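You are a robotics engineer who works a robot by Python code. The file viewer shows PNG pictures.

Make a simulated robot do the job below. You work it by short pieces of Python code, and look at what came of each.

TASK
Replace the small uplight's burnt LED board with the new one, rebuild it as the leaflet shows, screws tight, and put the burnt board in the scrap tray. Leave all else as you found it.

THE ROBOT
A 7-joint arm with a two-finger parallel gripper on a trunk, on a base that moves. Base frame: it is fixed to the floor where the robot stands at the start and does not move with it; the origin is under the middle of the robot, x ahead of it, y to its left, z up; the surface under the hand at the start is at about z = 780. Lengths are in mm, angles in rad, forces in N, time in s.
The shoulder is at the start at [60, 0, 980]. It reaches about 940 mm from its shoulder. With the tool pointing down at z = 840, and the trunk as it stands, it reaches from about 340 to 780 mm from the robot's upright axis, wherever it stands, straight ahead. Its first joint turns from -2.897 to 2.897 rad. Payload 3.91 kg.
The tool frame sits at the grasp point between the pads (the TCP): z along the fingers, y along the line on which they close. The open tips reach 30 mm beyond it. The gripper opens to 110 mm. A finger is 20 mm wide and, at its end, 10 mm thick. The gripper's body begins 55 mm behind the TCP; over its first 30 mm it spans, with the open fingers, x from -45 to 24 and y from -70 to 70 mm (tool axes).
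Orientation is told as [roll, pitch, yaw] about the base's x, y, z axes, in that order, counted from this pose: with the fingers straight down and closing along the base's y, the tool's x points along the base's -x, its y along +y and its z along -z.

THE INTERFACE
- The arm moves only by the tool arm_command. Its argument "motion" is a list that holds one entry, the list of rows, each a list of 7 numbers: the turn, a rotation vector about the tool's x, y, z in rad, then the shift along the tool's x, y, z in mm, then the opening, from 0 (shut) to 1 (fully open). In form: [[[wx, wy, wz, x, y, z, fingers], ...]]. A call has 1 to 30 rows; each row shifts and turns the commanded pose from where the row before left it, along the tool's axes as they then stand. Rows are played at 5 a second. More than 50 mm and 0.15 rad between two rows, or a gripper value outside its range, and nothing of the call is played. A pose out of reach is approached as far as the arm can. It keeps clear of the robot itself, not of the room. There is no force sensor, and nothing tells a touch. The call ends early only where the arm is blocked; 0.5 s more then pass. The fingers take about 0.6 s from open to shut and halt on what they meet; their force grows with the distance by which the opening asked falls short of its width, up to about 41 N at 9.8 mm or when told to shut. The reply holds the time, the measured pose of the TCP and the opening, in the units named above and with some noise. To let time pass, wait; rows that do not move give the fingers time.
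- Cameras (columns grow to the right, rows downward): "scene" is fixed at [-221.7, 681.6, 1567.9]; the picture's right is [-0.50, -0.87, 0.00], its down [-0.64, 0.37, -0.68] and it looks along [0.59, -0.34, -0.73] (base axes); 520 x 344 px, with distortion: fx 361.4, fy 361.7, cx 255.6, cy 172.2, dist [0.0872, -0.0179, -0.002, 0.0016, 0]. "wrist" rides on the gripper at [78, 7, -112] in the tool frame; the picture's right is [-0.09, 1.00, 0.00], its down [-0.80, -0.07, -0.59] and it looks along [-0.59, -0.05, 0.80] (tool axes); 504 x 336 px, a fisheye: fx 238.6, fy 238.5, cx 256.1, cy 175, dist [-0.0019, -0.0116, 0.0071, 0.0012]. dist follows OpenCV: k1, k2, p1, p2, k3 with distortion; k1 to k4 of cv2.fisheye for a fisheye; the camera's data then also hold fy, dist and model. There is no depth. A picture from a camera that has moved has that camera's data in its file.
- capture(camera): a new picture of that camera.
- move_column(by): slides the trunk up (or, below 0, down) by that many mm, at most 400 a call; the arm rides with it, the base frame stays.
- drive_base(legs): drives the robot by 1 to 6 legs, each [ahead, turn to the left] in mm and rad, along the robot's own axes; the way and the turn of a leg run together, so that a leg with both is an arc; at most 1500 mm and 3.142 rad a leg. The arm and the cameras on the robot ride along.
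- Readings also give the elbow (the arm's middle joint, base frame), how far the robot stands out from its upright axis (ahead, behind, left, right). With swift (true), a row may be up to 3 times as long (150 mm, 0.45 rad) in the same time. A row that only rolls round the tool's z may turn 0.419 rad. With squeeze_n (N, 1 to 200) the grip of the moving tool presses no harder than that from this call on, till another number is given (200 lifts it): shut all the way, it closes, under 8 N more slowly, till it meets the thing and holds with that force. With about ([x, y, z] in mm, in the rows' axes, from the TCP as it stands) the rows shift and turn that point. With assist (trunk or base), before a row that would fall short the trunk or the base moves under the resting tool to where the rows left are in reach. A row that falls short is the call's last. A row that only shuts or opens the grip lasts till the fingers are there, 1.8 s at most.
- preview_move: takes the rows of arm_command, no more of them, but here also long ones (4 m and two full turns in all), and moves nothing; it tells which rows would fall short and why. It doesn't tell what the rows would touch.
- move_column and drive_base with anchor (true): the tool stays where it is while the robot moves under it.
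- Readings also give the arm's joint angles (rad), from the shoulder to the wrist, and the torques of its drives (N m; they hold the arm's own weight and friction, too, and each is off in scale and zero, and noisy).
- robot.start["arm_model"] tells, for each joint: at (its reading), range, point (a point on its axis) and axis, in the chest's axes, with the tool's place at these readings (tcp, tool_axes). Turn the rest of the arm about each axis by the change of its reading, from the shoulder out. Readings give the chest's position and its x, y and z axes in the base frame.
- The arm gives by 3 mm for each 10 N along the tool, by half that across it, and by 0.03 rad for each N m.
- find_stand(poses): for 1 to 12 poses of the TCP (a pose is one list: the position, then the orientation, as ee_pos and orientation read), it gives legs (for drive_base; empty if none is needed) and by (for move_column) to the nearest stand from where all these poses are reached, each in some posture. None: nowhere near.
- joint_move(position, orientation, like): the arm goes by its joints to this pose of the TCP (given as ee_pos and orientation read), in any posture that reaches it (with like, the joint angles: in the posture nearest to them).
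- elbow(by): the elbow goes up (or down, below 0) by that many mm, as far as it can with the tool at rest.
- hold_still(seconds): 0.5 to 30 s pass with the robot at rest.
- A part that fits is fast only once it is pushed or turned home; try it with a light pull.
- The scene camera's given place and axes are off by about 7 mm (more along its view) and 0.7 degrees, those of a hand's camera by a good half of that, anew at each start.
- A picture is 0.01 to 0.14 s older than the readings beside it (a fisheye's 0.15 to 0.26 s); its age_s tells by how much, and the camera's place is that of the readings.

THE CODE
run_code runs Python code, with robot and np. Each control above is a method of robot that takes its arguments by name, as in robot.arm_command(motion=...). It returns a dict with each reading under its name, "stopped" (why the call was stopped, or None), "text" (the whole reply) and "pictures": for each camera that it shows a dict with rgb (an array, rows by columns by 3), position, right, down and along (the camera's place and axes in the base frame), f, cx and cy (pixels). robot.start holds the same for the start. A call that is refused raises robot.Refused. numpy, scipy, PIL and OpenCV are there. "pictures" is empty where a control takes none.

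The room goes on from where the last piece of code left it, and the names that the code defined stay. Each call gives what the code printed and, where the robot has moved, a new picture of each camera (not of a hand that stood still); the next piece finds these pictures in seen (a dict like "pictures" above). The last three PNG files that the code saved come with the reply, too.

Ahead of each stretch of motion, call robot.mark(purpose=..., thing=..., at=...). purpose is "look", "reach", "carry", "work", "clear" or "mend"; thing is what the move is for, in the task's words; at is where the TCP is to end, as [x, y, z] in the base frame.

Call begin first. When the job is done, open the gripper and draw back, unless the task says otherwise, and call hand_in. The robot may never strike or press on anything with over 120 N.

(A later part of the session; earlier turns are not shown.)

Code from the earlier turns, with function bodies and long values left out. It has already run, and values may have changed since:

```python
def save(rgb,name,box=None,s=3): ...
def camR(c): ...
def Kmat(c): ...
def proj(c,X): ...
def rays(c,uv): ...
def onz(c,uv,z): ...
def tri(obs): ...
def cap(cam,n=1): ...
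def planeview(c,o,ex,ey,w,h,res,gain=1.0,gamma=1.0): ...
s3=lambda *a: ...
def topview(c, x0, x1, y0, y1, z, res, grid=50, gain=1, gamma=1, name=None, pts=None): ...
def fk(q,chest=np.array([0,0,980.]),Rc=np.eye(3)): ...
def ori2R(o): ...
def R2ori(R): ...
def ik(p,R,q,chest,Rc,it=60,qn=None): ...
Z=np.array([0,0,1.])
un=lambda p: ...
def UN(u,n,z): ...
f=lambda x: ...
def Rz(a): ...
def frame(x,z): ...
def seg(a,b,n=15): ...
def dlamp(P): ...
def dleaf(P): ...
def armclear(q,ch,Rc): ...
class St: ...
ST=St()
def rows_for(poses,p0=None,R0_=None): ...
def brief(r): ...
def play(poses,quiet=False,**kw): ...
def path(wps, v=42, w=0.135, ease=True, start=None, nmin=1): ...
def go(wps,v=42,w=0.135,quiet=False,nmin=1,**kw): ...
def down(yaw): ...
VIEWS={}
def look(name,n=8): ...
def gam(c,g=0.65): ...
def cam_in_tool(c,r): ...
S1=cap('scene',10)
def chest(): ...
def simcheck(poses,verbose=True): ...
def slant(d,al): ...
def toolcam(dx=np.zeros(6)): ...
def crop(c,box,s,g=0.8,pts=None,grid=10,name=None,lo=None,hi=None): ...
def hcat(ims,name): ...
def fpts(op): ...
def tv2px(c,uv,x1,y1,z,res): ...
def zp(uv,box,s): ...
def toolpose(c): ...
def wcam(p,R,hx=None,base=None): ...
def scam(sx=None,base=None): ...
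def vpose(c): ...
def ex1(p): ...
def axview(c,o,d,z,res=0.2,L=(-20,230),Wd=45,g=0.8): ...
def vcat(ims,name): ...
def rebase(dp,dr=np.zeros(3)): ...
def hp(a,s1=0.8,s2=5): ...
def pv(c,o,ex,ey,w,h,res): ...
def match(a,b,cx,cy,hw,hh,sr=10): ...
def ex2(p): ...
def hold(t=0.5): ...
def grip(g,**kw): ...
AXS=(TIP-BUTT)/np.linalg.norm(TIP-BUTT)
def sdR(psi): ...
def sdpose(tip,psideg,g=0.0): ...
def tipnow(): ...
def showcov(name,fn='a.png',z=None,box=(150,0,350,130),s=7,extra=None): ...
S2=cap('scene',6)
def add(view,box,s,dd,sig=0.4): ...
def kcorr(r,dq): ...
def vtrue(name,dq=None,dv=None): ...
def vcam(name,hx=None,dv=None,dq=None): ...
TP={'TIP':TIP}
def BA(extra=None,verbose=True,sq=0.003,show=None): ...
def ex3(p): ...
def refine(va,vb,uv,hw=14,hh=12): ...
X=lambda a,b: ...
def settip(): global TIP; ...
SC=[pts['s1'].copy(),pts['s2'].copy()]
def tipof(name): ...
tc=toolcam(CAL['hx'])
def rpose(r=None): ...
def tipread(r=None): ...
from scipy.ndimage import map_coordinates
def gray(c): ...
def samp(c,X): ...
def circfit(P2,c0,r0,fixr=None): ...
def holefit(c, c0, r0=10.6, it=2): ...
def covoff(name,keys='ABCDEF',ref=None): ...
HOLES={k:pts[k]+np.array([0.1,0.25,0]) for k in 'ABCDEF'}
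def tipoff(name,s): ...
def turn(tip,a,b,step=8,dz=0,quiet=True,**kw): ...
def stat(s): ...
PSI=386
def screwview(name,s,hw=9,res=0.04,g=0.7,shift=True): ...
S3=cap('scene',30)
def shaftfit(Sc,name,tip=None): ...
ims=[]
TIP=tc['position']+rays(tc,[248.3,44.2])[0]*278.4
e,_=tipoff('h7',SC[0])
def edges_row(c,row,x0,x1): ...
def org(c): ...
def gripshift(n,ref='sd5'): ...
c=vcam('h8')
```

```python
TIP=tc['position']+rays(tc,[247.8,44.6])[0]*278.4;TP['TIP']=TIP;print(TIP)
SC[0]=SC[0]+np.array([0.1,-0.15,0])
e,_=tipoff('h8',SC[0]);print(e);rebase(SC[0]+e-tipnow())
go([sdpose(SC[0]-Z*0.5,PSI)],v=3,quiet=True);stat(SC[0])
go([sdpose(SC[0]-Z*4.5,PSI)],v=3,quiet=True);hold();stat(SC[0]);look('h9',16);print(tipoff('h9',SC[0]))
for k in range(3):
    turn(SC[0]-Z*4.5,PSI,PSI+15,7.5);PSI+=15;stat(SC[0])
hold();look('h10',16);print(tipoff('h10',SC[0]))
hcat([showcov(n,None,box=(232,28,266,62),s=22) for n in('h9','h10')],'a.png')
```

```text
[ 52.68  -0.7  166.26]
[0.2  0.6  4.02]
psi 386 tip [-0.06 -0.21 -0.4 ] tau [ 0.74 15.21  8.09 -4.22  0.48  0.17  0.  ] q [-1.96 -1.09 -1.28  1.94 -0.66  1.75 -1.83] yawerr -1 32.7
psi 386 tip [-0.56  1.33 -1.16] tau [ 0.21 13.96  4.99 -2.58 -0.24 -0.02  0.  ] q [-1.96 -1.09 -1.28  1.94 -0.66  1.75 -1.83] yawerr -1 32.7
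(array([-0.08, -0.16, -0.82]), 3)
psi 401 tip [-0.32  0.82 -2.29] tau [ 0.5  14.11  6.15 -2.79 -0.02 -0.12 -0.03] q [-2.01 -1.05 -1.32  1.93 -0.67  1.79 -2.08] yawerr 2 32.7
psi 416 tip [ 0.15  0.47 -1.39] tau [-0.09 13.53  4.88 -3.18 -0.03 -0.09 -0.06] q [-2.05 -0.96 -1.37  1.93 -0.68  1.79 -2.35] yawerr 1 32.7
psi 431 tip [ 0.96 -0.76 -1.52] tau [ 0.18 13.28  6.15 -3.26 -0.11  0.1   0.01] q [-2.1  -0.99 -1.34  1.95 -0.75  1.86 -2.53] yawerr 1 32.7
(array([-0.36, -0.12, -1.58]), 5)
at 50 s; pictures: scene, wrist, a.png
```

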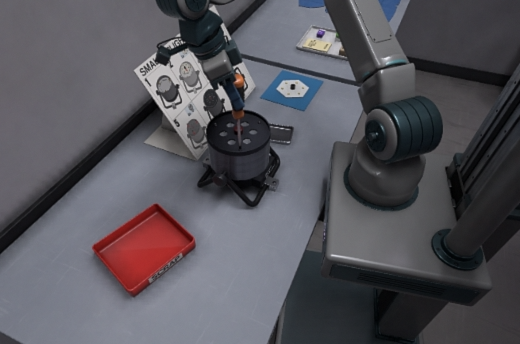

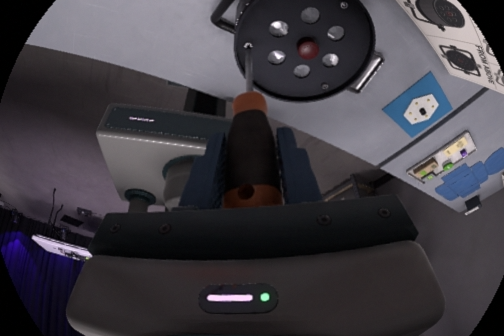

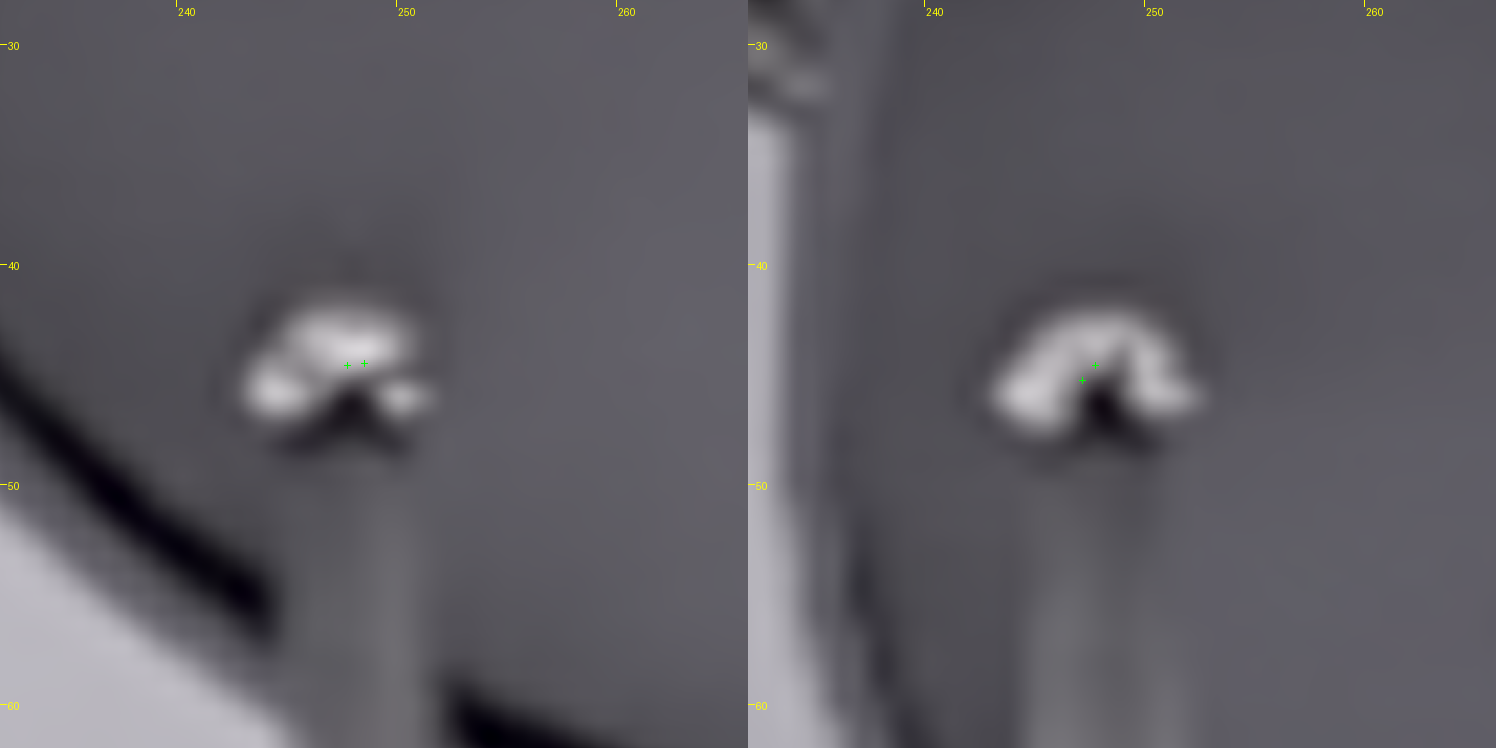

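```python
turn(SC[0]-Z*4.5,PSI,PSI+20,7,dz=-2.5);PSI+=20;stat(SC[0])
hold();stat(SC[0]);look('h11',16);print(tipoff('h11',SC[0]))
hcat([showcov(n,None,box=(232,28,266,62),s=15) for n in('h9','h10','h11')],'a.png')
print(ST.r['elbow'])
```

```text
psi 451 tip [ 0.34  1.31 -2.22] tau [ 0.59 12.52  5.2  -2.8  -0.08 -0.82 -0.03] q [-2.15 -1.03 -1.29  1.99 -0.84  1.94 -2.77] yawerr 1 32.7
psi 451 tip [-0.    0.98 -2.14] tau [ 0.02 12.32  5.08 -2.39  0.2  -0.84 -0.05] q [-2.15 -1.03 -1.29  1.99 -0.84  1.94 -2.77] yawerr 1 32.7
(array([-0.26, -0.12, -1.57]), 6)
[450.7, 142.4, 1285.2]
at 51 s; pictures: scene, wrist, a.png
```

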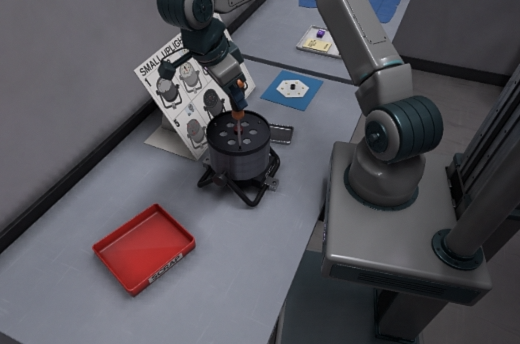

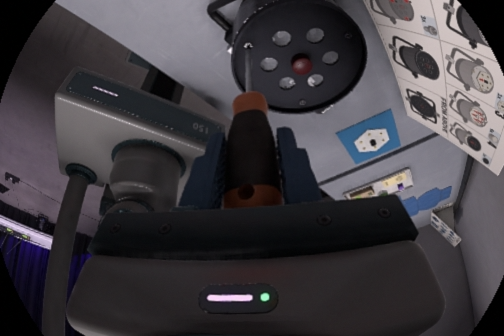

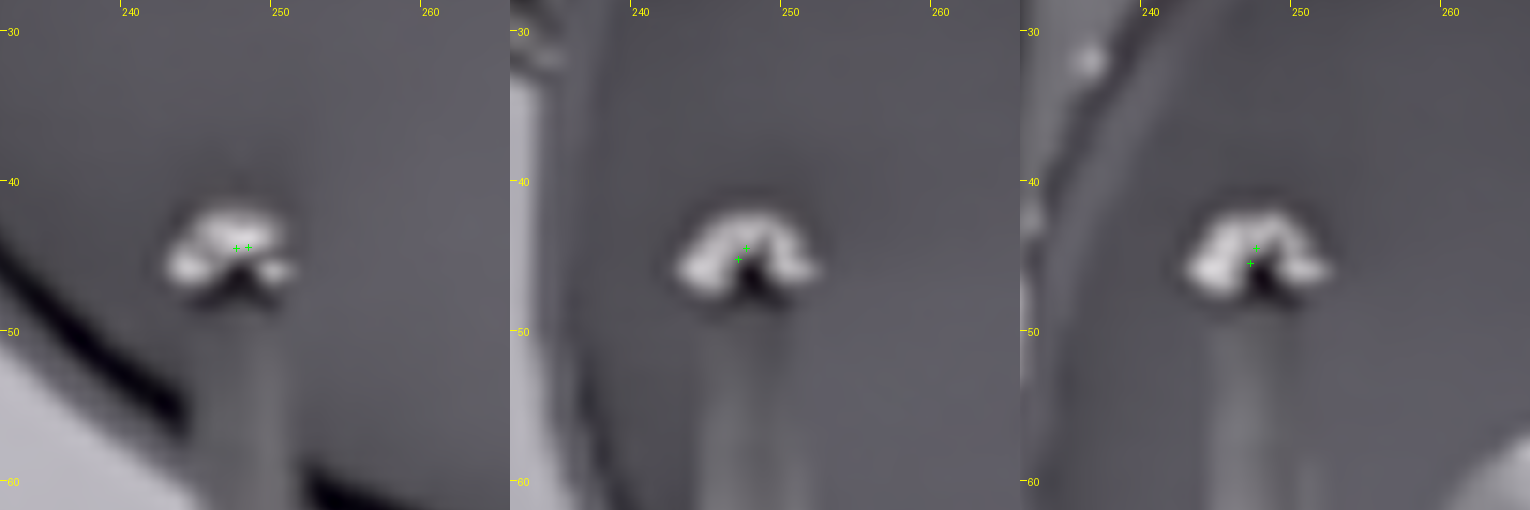

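```python
SC[0]=SC[0]+np.array([-0.3,-0.12,0])
def rewind(s,dpsi,h=9,hend=4,s_to=None,step=8.4):
    global PSI
    s_to=s if s_to is None else s_to
    t0=tipnow();ps=[sdpose(t0+(s+Z*h-t0)*f,PSI) for f in(0.45,1.0)]
    n=int(np.ceil(abs(dpsi)/step))+1;w=np.ones(n);w[0]=w[-1]=0.5;f=np.cumsum(w)/w.sum()
    for i,x in enumerate(f):
        sm=x*x*(3-2*x);ps.append(sdpose(s+(s_to-s)*sm+Z*(h if i<n-2 else hend+(h-hend)*(n-1-i)/2),PSI+dpsi*x))
    PSI+=dpsi;return ps
ps=rewind(SC[0],-360,hend=6)
robot.mark(purpose='work',thing='first screw',at=list(map(float,ps[-1][0])))
play(ps[:22],quiet=True);print(np.array(ST.r['joint angles']),ST.r['elbow'])
play(ps[22:],quiet=True);hold();stat(SC[0]);look('h12',16);print(tipoff('h12',SC[0]),ST.r['elbow'])
showcov('h12',box=(228,24,278,64),s=22)
```

```text
[-1.07 -0.45 -1.08  2.25 -0.1   0.91 -0.98] [215.5, 21.8, 1432.3]
psi 91 tip [-0.61  1.5   5.06] tau [  0.13 -10.84  -0.05  -7.23  -0.24   0.44  -0.04] q [-0.05  0.1   0.06  1.98 -0.23  1.38  2.61] yawerr 0 32.7
(array([-1.08,  0.11,  5.28]), 6) [176.3, 211.5, 1454.8]
at 62 s; pictures: scene, wrist, a.png
```

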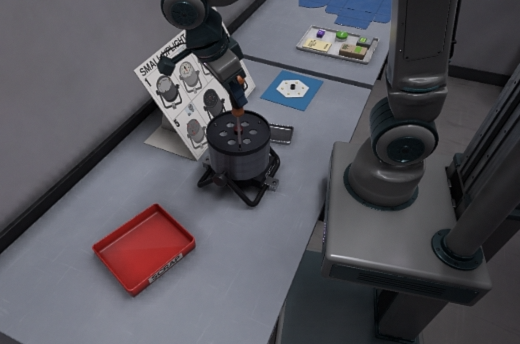

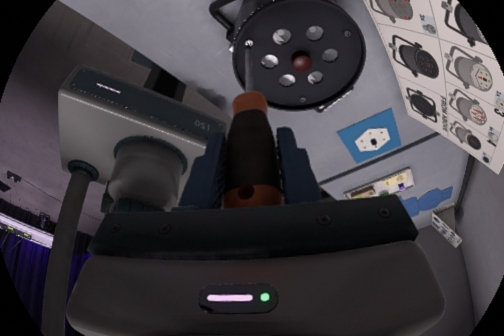

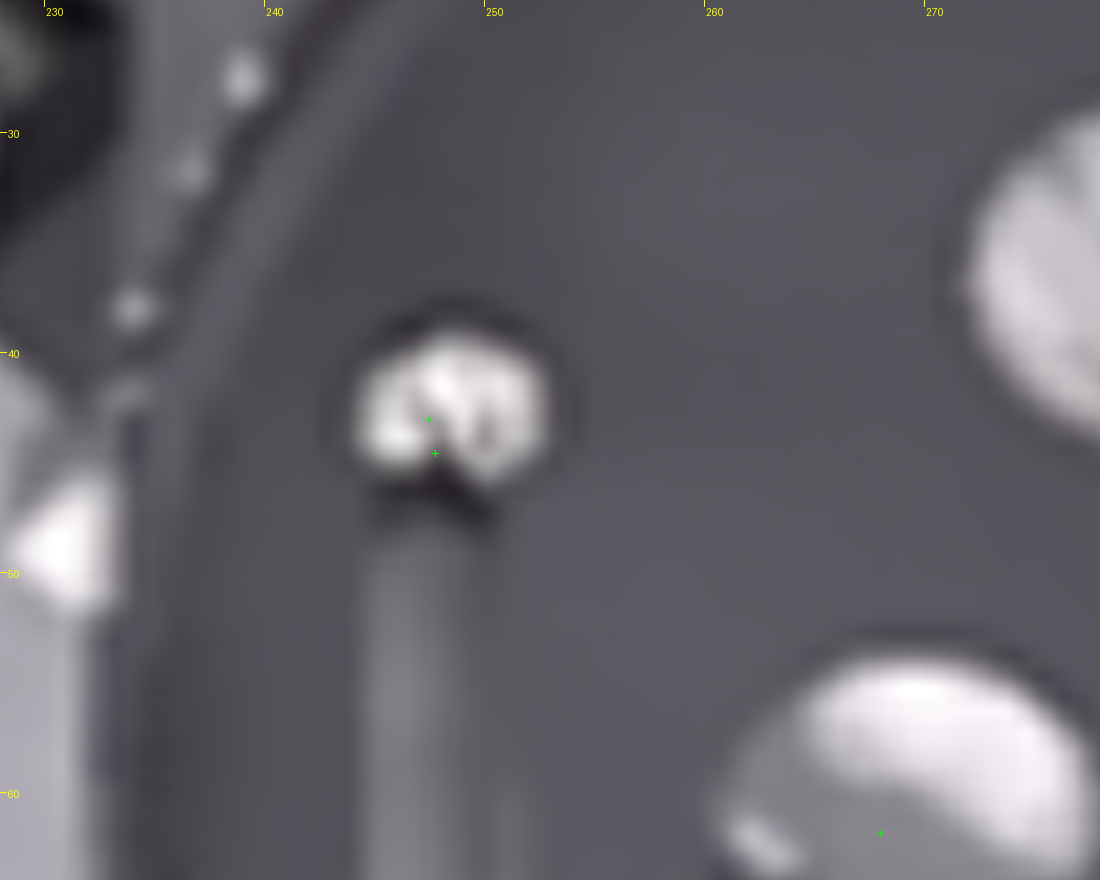

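```python
NV=[12]
def peek(s,n=12,h=True):
    if h: hold()
    NV[0]+=1;nm='h%d'%NV[0];look(nm,n);e,k=tipoff(nm,s);return nm,e,k
def seat(s,e,press=6,zoff=0):
    rebase(s+e-tipnow())
    ps=path([sdpose(s+Z*(zoff+0.8),PSI)],v=3,ease=False)
    ps+=[sdpose(s+Z*(zoff-z),PSI) for z in np.linspace(1.5,press,2)]
    play(ps,quiet=True)
e,_=tipoff('h12',SC[0]);seat(SC[0],e)
nm,e,k=peek(SC[0]);print(nm,e,k);stat(SC[0])
showcov(nm,box=(232,28,266,62),s=22)
```

```text
h13 [ 0.22 -0.65 -2.04] 6
psi 91 tip [ 1.72  0.41 -2.48] tau [-0.03 -6.46  0.09 -4.06  0.31 -0.52  0.03] q [-0.06  0.12  0.06  1.99 -0.23  1.36  2.61] yawerr 0 32.7
at 63 s; pictures: scene, wrist, a.png
```

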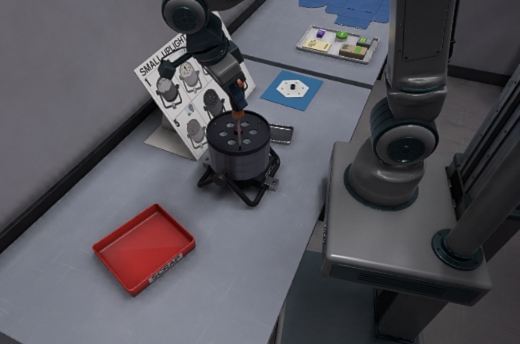

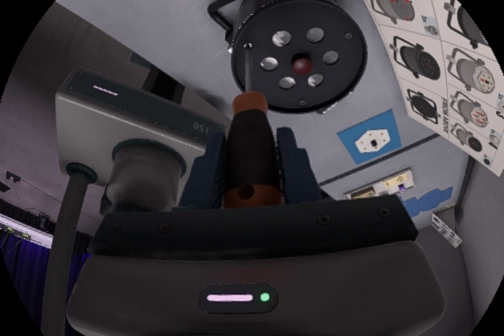

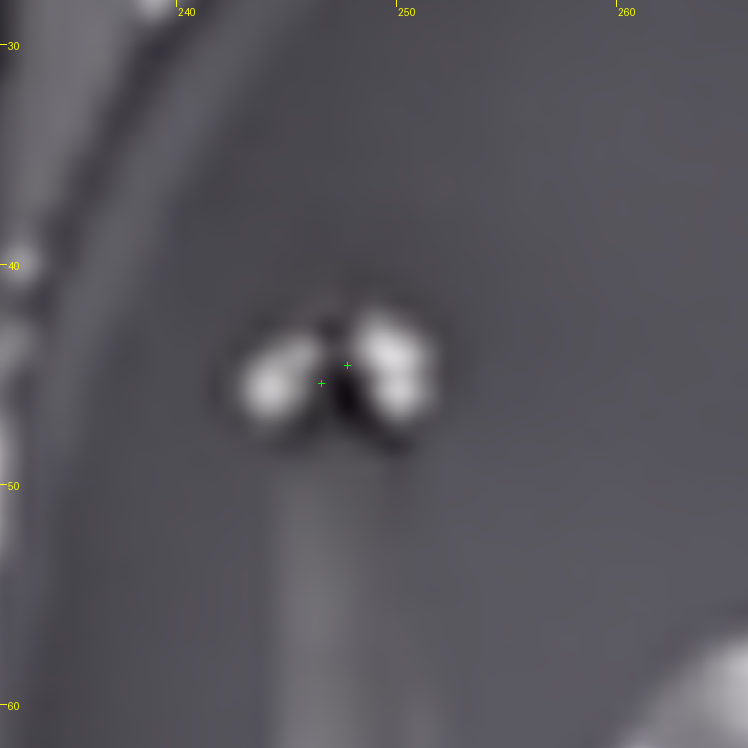

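```python
def stroke(s,dpsi,press=6,zoff=0,dz=0,step=8.4,parts=2,verbose=True):
    global PSI
    for j in range(parts):
        n=int(np.ceil(abs(dpsi/parts)/step))+1;w=np.ones(n);w[0]=w[-1]=0.5;f=np.cumsum(w)/w.sum()
        ps=[sdpose(s+Z*(zoff-press+dz*(j+x)/parts),PSI+dpsi/parts*x) for x in f]
        play(ps,quiet=True);PSI+=dpsi/parts
        if verbose: stat(s)
ps=[sdpose(SC[0]-Z*6,a) for a in np.linspace(91,451,25)[1:]]
print(robot.preview_move(motion=[rows_for(ps)])['text'])
robot.mark(purpose='work',thing='first screw',at=list(map(float,ps[-1][0])))
stroke(SC[0],180,parts=1);n1,e,k=peek(SC[0]);print(n1,e,k)
stroke(SC[0],180,parts=1);n2,e,k=peek(SC[0]);print(n2,e,k,ST.r['elbow'])
hcat([showcov(n,None,box=(232,28,266,62),s=20) for n in(n1,n2)],'a.png')
```

```text
every row is in reach
psi 271.0 tip [ 1.47  2.64 -1.94] tau [ 1.    3.63  1.34 -3.35 -0.49  0.09  0.  ] q [-0.82 -0.37 -0.89  2.33 -0.03  0.77 -0.78] yawerr -5 32.7
h14 [-0.04  0.9  -2.08] 5
psi 451.0 tip [ 1.29  1.   -1.74] tau [-0.01 10.82  4.   -2.25 -0.25 -0.66 -0.04] q [-2.1  -0.89 -1.37  1.99 -0.79  1.83 -2.88] yawerr -2 32.7
h15 [ 0.57  0.3  -1.33] 6 [424.4, 134.4, 1325.2]
at 74 s; pictures: scene, wrist, a.png
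```

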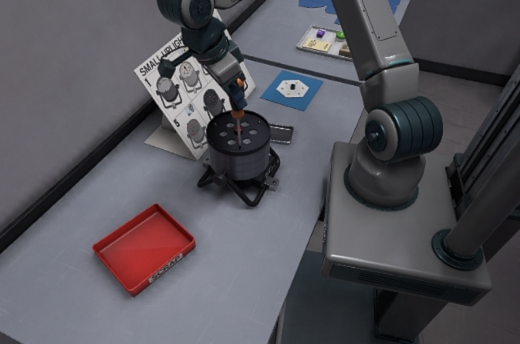

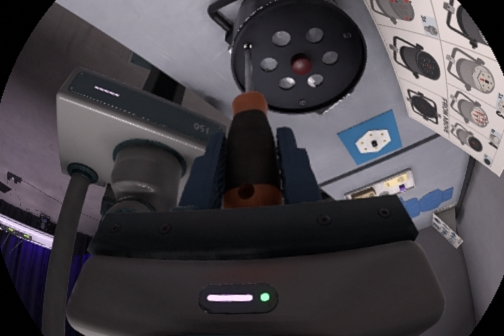

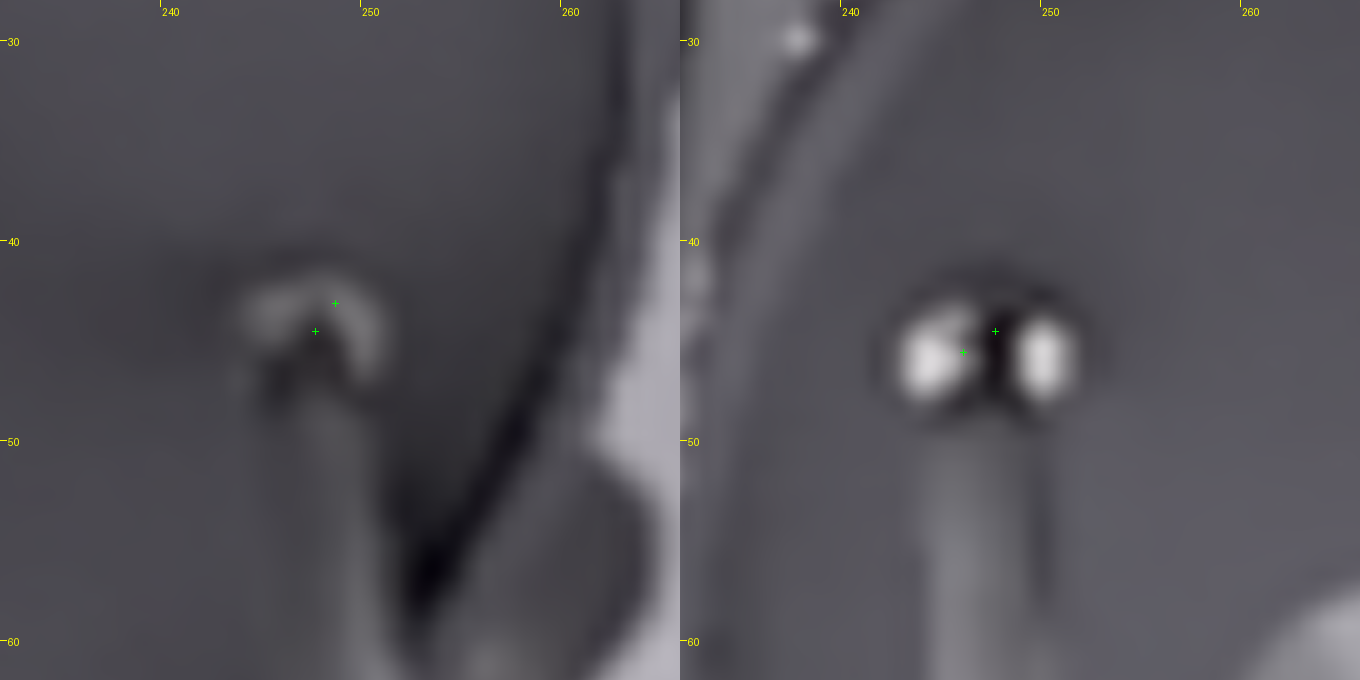

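```python
ps=rewind(SC[0],-360,hend=7)
robot.mark(purpose='work',thing='first screw',at=list(map(float,ps[-1][0])))
play(ps[:23],quiet=True);play(ps[23:],quiet=True)
nm,e,k=peek(SC[0],20);print(nm,e,k);stat(SC[0])
def blob(name,s,thr=0.5):
    o_=np.r_[covoff(name)[0],0];c=vcam(name);s2=s+o_;v=(c['position']-s2)*[1,1,0];v/=np.linalg.norm(v)
    a0=np.arctan2(v[1],v[0]);th=a0+np.radians(np.arange(-120,121,8));E=np.c_[np.cos(th),np.sin(th),0*th];rr=np.arange(2.5,7.5,0.05)
    I=samp(c,s2+E[:,None]*rr[None,:,None]);rad=rr[np.argmin(np.gradient(I,axis=1),1)]
    x,er=circfit((E*rad[:,None])[:,:2],np.zeros(2),4.5);return np.round([x[:2]@v[:2],x[:2]@np.cross(Z,v)[:2],x[2],er],2)
for n in('h1','h2','h7','h8','h12',nm): print(n,'radial,lateral,R',blob(n,SC[0]))
hcat([screwview(n,SC[0]) for n in('h2','h12',nm)],'a.png')
```

```text
h16 [-0.04  1.1   6.28] 6
psi 91.0 tip [0.67 2.18 6.25] tau [  0.03 -10.57   0.02  -6.98  -0.23   0.49  -0.03] q [ 0.01  0.11  0.12  1.98 -0.23  1.38  2.62] yawerr -3 32.7
h1 radial,lateral,R [-0.11  0.14  4.31  0.1 ]
h2 radial,lateral,R [0.05 0.18 4.33 0.06]
h7 radial,lateral,R [-0.62  0.38  4.44  0.19]
h8 radial,lateral,R [-0.65 -0.2   4.41  0.17]
h12 radial,lateral,R [-0.36  0.11  4.5   0.07]
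h16 radial,lateral,R [-0.99  0.23  4.53  0.13]
at 85 s; pictures: scene, wrist, a.png
```

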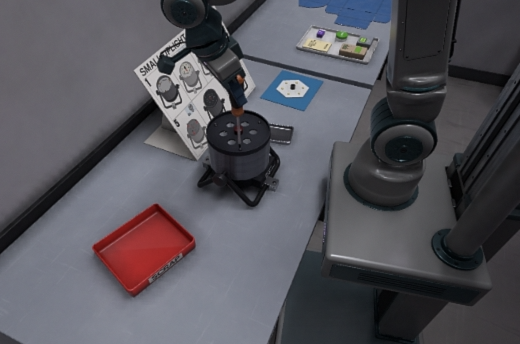

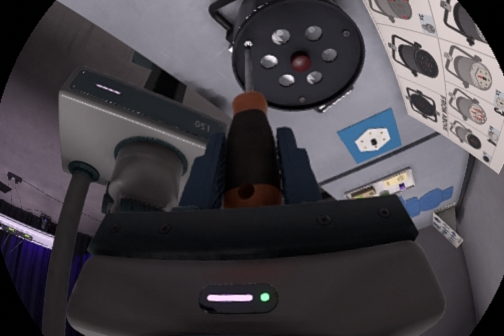

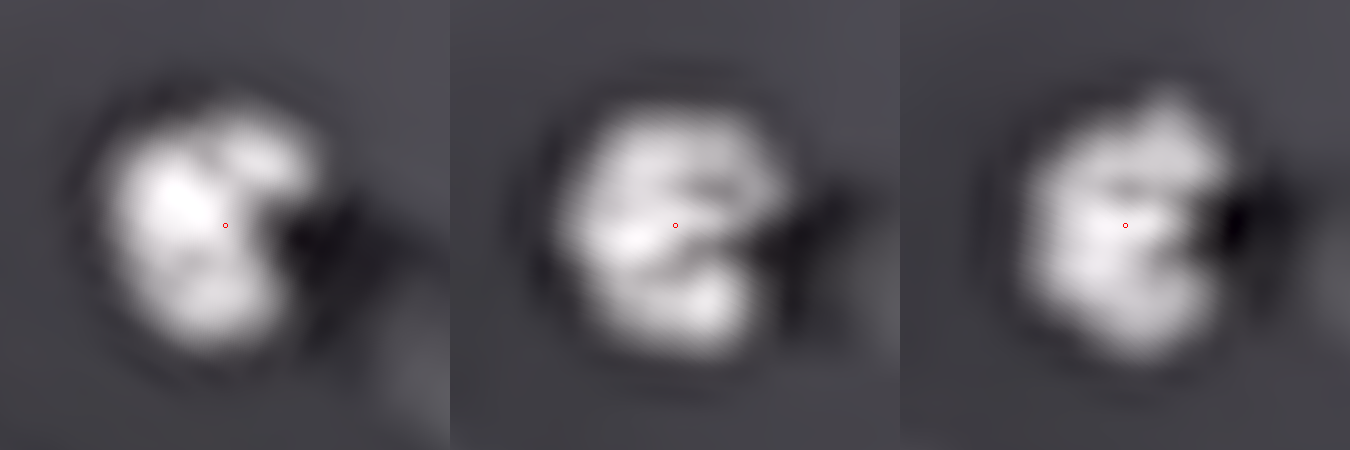

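```python
seat(SC[0],e,press=6,zoff=1)
nm,e,k=peek(SC[0]);print('seated',nm,e,k);stat(SC[0])
stroke(SC[0],360,zoff=1,dz=0.7)
n2,e,k=peek(SC[0]);print(n2,e,k)
go([sdpose(SC[0]+Z*11,PSI)],v=9,quiet=True)
n3,e,k=peek(SC[0]);print(n3,e,k,blob(n3,SC[0]))
hcat([showcov(n,None,box=(232,24,266,62),s=15) for n in(nm,n2,n3)],'a.png')
```

```text
seated h17 [ 0.46  0.17 -0.81] 6
psi 91.0 tip [ 1.68 -0.65 -1.26] tau [ 0.47 -6.6  -0.09 -4.28  0.1  -0.38  0.05] q [ 0.01  0.12  0.12  1.99 -0.23  1.35  2.62] yawerr -2 32.7
psi 271.0 tip [ 1.3   2.56 -1.03] tau [ 0.51  2.69  0.86 -2.96 -0.64  0.45 -0.01] q [-0.74 -0.35 -0.83  2.34  0.03  0.77 -0.84] yawerr -7 32.7
psi 451.0 tip [1.31 0.45 0.4 ] tau [ 0.13 10.09  3.26 -3.08  0.21  0.23 -0.08] q [-2.07 -0.79 -1.42  1.99 -0.74  1.75 -2.96] yawerr -4 32.7
h18 [0.74 1.16 0.08] 6
h19 [ 1.05 -2.1  10.54] 6 [-0.98  0.24  4.12  0.18]
at 98 s; pictures: scene, wrist, a.png
```

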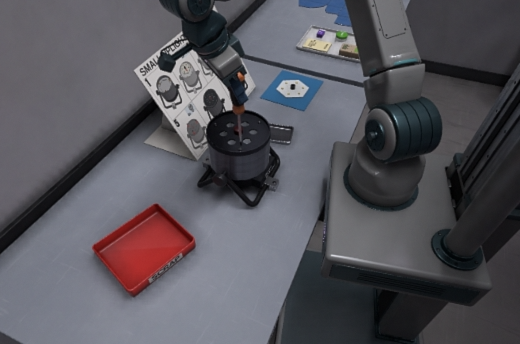

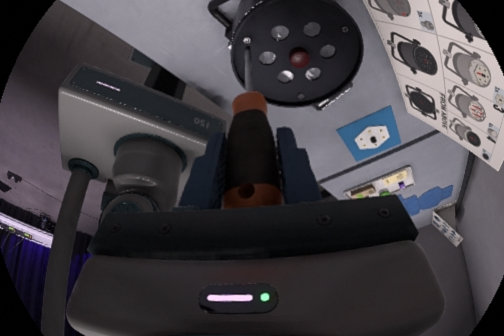

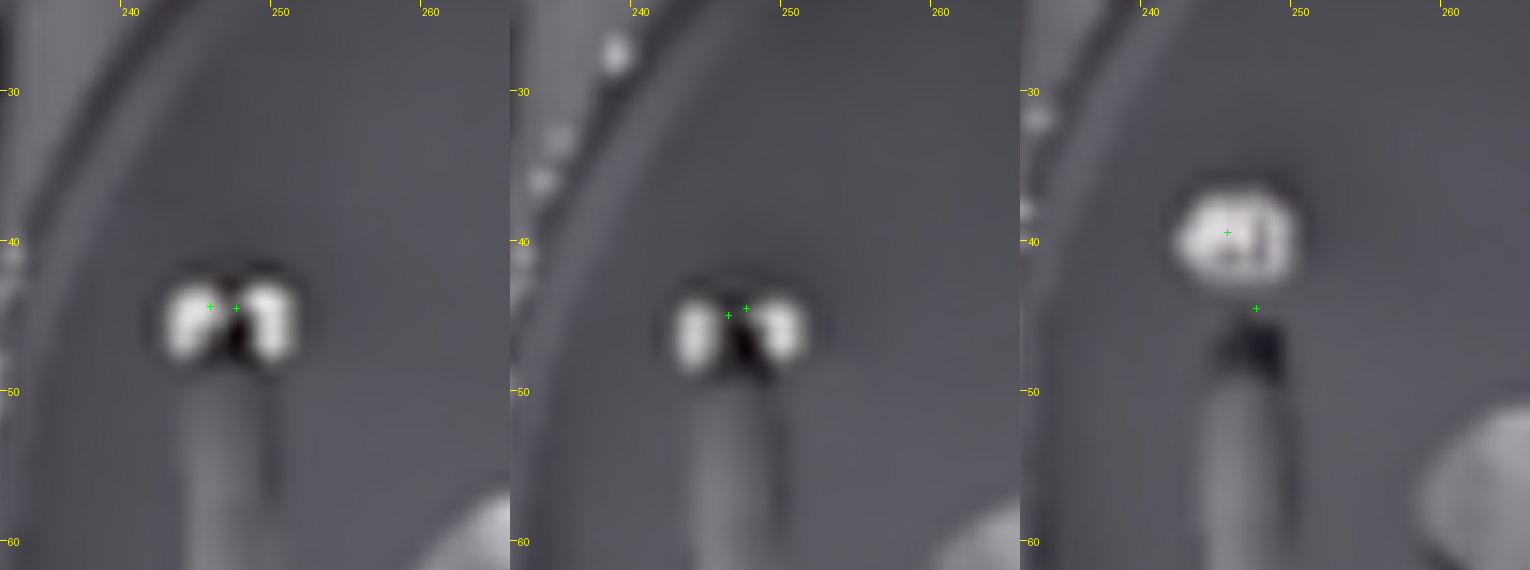

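```python
def shaftline(name):
    c=VIEWS[name];g=np.asarray(c['rgb'],float).mean(2);out=[]
    for row in(66,68,70,72,74,76,78,80,82,84,86):
        xs=np.arange(242,256,0.05);v=map_coordinates(g,[np.full_like(xs,row),xs],order=3);gr=np.gradient(v)
        a,b=xs[gr.argmin()],xs[gr.argmax()]
        if 4.5<b-a<8 and v[0]>110 and v[-1]>110: out.append((a+b)/2-(248.55+(row-68)*0.02))
    return np.round(np.median(out),2) if len(out)>1 else None
def darktip(name):
    g=np.asarray(VIEWS[name]['rgb'],float).mean(2);sub=g[42:53,242:254];w=np.clip(np.median(sub[:, [0,1,-1,-2]])*0.75-sub,0,None);yy,xx=np.mgrid[42:53,242:254]
    return np.round([(w*xx).sum()/w.sum(),(w*yy).sum()/w.sum()],2)
for n in('h1','h7','h8','h12','h16','h19'): print(n,shaftline(n),darktip(n),gripshift(n,'h1'))
hcat([crop(VIEWS[n],(232,34,266,120),10,g=0.6) for n in('h1','h7','h12','h19')],'a.png')
```

```text
h1 0.06 [247.76  46.66] (array([-0., -0.,  1.]), array([-0.01, -0.05,  1.  ]))
h7 -0.11 [245.79  47.59] (array([0.44, 0.14, 0.98]), array([ 0.15, -0.37,  0.98]))
h8 -0.11 [245.42  48.94] (array([0.52, 0.2 , 0.98]), array([ 0.11, -0.37,  0.98]))
h12 None [248.1   46.63] (array([ 0.62, -0.23,  0.99]), array([ 0.01, -0.37,  0.99]))
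h16 None [247.99  46.87] (array([ 0.46, -0.24,  0.99]), array([ 0.28, -0.94,  0.99]))
h19 None [247.83  47.33] (array([ 0.54, -0.19,  0.98]), array([ 0.46, -1.32,  0.98]))
at 98 s; pictures: a.png
```

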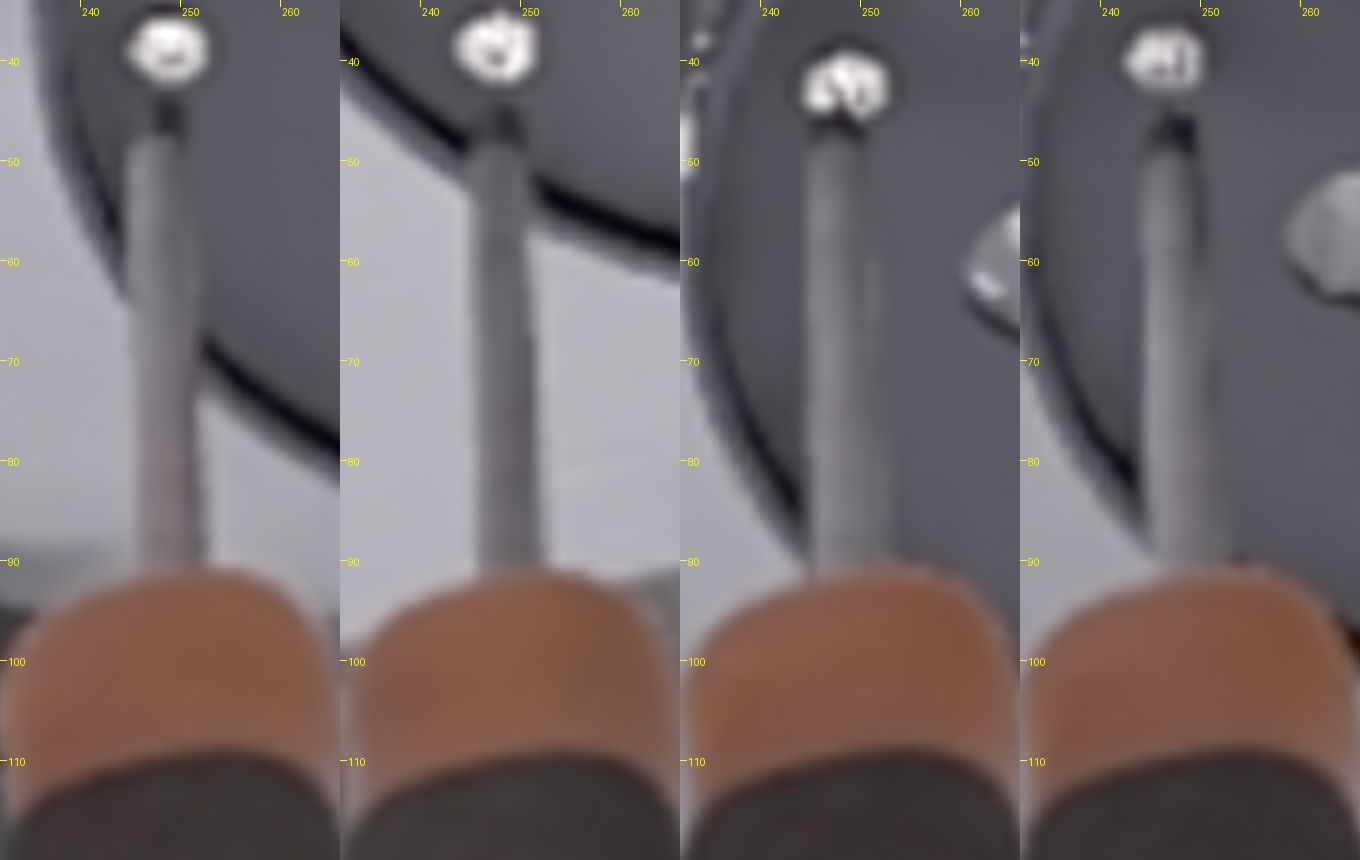

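```python
def settipx(u,v,dist=278.4):
    global TIP,TPX
    t0=tipnow();TPX=np.array([u,v]);TIP=tc['position']+rays(tc,TPX)[0]*dist;TP['TIP']=TIP
def learn_tip(name,s,gain=0.6):
    global TIP
    e,_=tipoff(name,s);R=vtrue(name)[1];TIP=TIP-gain*R.T@np.r_[e[:2],0];print('   tip px',proj(tc,TIP)[0])
settipx(247.3,45.3)
def cycle(s,zoff,back=-360,fwd=360,press=6,hend=5,s_from=None,lift=True,dz=0.8):
    ps=rewind((s if s_from is None else s_from)+Z*zoff,back,h=9,hend=hend,s_to=s+Z*zoff)
    if not lift: ps=ps[1:]
    h=(len(ps)+1)//2
    play(ps[:h],quiet=True);play(ps[h:],quiet=True)
    n0,e,k=peek(s);print('hover',n0,e,k,'blob',blob(n0,s))
    seat(s,e,press=press,zoff=zoff)
    n1,e1,k=peek(s);print('seated',n1,e1,k)
    if np.hypot(*e1[:2])>1.5: return [n0,n1],None
    stroke(s,fwd,press=press,zoff=zoff,dz=dz*fwd/360)
    n2,e2,k=peek(s);print('end',n2,e2,k)
    if np.hypot(*e2[:2])<1.6: learn_tip(n2,s)
    return [n0,n1,n2],e2
def show3(ns,s=12): hcat([showcov(n,None,box=(232,24,266,62),s=s) for n in ns],'a.png')
robot.mark(purpose='work',thing='first screw',at=list(map(float,sdpose(SC[0],436)[0])))
ns,e=cycle(SC[0],1.8,fwd=345,lift=False)
go([sdpose(SC[0]+Z*12,PSI)],v=9,quiet=True)
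n3,e,k=peek(SC[0]);print(n3,e,k,blob(n3,SC[0]));show3(ns+[n3])
```

```text
hover h20 [-0.1  -1.04  7.42] 6 blob [-1.87  0.15  4.54  0.22]
seated h21 [-0.08 -0.29  0.25] 4
psi 263.5 tip [1.98 3.54 1.24] tau [-0.39  3.93  0.26 -1.03 -0.49  0.76 -0.04] q [-0.59 -0.33 -0.69  2.36  0.06  0.73 -0.73] yawerr -5 32.7
psi 436.0 tip [2.12 1.97 1.26] tau [ 0.21  9.55  2.27 -0.91  0.07 -0.81 -0.07] q [-2.05 -0.7  -1.52  1.95 -0.62  1.67 -2.85] yawerr -2 32.7
end h22 [0.89 1.1  0.71] 5
   tip px [247.05  45.91]
h23 [ 0.66 -0.11  9.01] 5 [-0.81 -0.66  3.43  0.13]
at 122 s; pictures: scene, wrist, a.png
```

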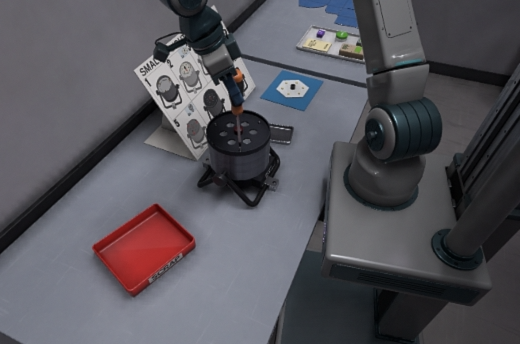

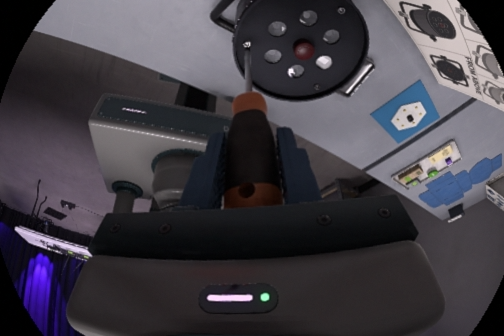

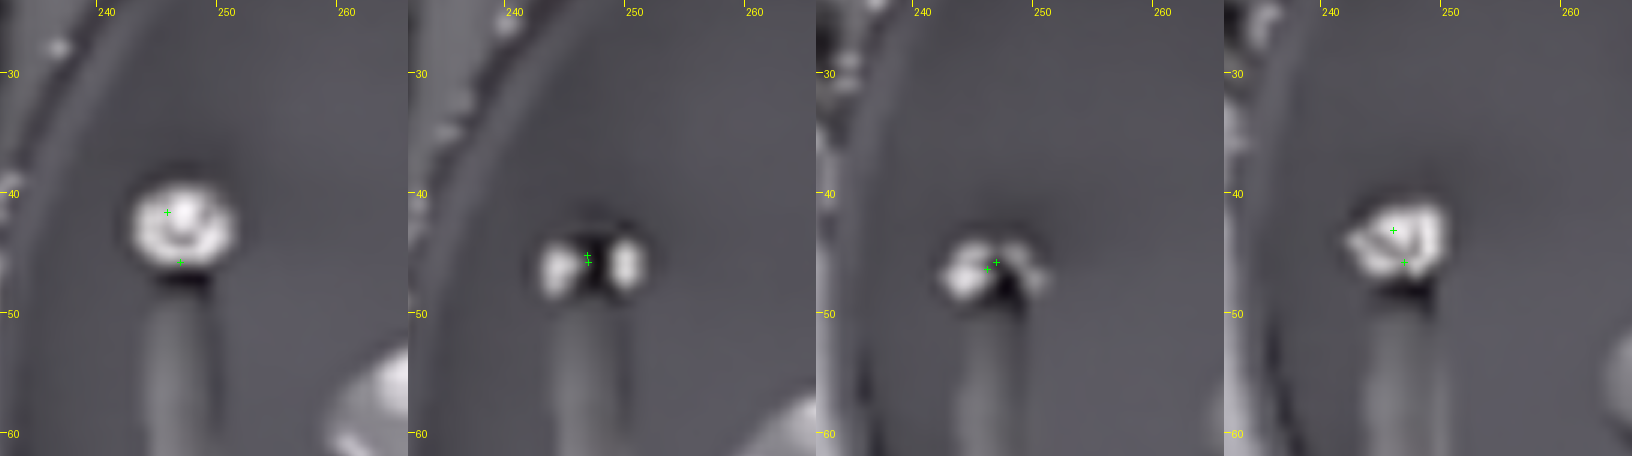

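```python
rebase(SC[0]+e-tipnow())
robot.mark(purpose='work',thing='first screw',at=list(map(float,sdpose(SC[0],436)[0])))
ns,e=cycle(SC[0],2.8,fwd=360,lift=False,press=5,hend=6)
if e is not None:
    go([sdpose(SC[0]+Z*14,PSI)],v=9,quiet=True)
    n3,e,k=peek(SC[0]);print(n3,e,k,blob(n3,SC[0]+Z*3));ns.append(n3)
show3(ns)
```

```text
hover h24 [-0.28 -0.9  11.92] 3 blob [-1.92  0.37  4.39  0.11]
seated h25 [-0.09  0.61  1.36] 4
psi 256.0 tip [1.58 2.04 2.12] tau [-0.29  1.11  0.77 -4.42 -0.03  0.15 -0.02] q [-0.46 -0.31 -0.54  2.37  0.05  0.72 -0.59] yawerr -5 32.2
psi 436.0 tip [1.59 0.26 1.57] tau [ 0.41 -7.7   3.49 -4.23  0.14 -0.44  0.03] q [ 1.07  0.52  1.46  1.94 -0.51  1.58 -3.01] yawerr -11 32.2
end h26 [0.36 1.17 2.61] 4
   tip px [247.09  46.47]
h27 [-0.87  0.6  15.22] 4 [-0.4   0.5   4.28  0.1 ]
at 146 s; pictures: scene, wrist, a.png
```

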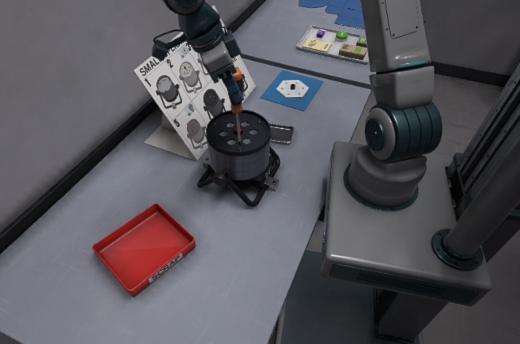

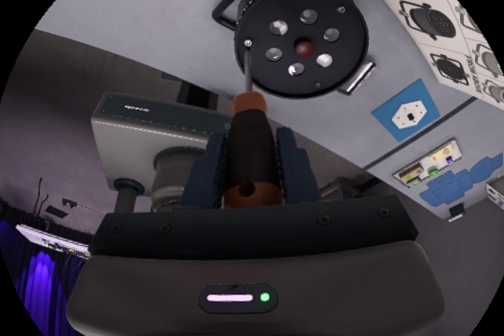

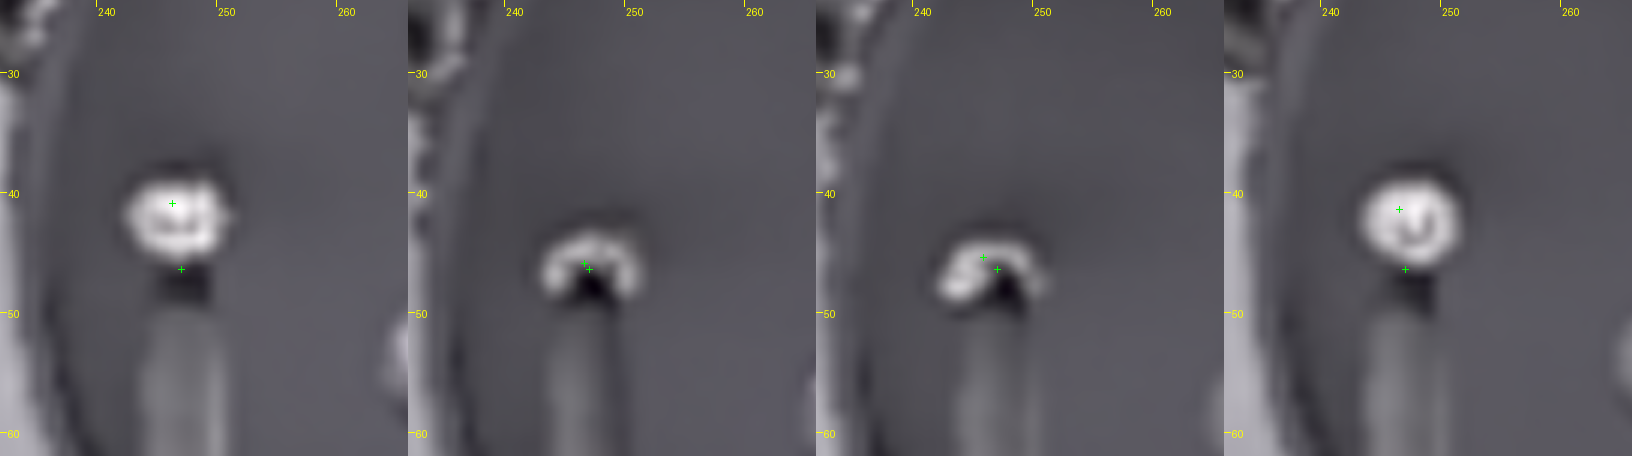

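```python
def centroid(name,s):
    o_=np.r_[covoff(name)[0],0];c=vcam(name);s2=s+o_;v=(c['position']-s2)*[1,1,0];tn=np.linalg.norm(v)/(c['position'][2]-s2[2]);v/=np.linalg.norm(v);l=np.cross(Z,v)
    a,b=np.meshgrid(np.arange(-9,7,0.1),np.arange(-7,7,0.1));I=samp(c,s2+a[...,None]*v+b[...,None]*l)
    bg=np.median(I[:,-12:]);top=np.percentile(I,92);w=np.clip((I-bg)/(top-bg),0,1);w=np.clip((w-0.3)/0.3,0,1)
    from scipy.ndimage import label,binary_fill_holes
    lab,n=label(w>0);w=w*(lab==lab[70,85]);w=np.maximum(w,binary_fill_holes(w>0.99))
    ra=(w*a).sum()/w.sum();return 'rad %.2f lat %.2f R %.2f rise %.1f'%(ra,(w*b).sum()/w.sum(),np.sqrt(w.sum()*0.01/np.pi),-ra/tn)
for n in('h1','h7','h12','h16','h19','h20','h23','h24','h27'): print(n,centroid(n,SC[0]),covoff(n))
hcat([screwview(n,SC[0],hw=11,res=0.07) for n in('h1','h19','h20','h24','h27')],'a.png')
S4=cap('scene',30)
hcat([crop(c,(226,134,252,158),20,g=0.5) for c in(S2,S3,S4)],'b.png')
print(gripshift('h27','h1'))
hcat([crop(VIEWS[n],(210,34,290,210),5,g=0.6) for n in('h1','h19','h27')],'c.png')
```

```text
h1 rad -0.04 lat 0.03 R 4.41 rise 0.1 (array([-0.03,  0.02]), 5)
h7 rad -0.53 lat 0.16 R 4.51 rise 1.2 (array([-0.02,  0.78]), 3)
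h12 rad 0.17 lat 0.04 R 4.23 rise -0.3 (array([1.37, 0.46]), 6)
h16 rad -0.05 lat 0.06 R 4.08 rise 0.1 (array([0.93, 0.91]), 6)
h19 rad -1.00 lat 0.17 R 4.27 rise 2.1 (array([0.9 , 0.28]), 6)
h20 rad -1.62 lat 0.07 R 4.46 rise 3.3 (array([ 1.38, -0.17]), 6)
h23 rad -1.91 lat -0.35 R 4.14 rise 3.9 (array([0.57, 0.57]), 5)
h24 rad -2.06 lat 0.12 R 4.37 rise 4.3 (array([0.66, 0.03]), 3)
h27 rad -2.04 lat 0.34 R 4.53 rise 4.2 (array([1.56, 0.01]), 4)
(array([-0.42, -0.05,  0.99]), array([ 0.87, -2.84,  0.99]))
at 146 s; pictures: a.png, b.png, c.png
```

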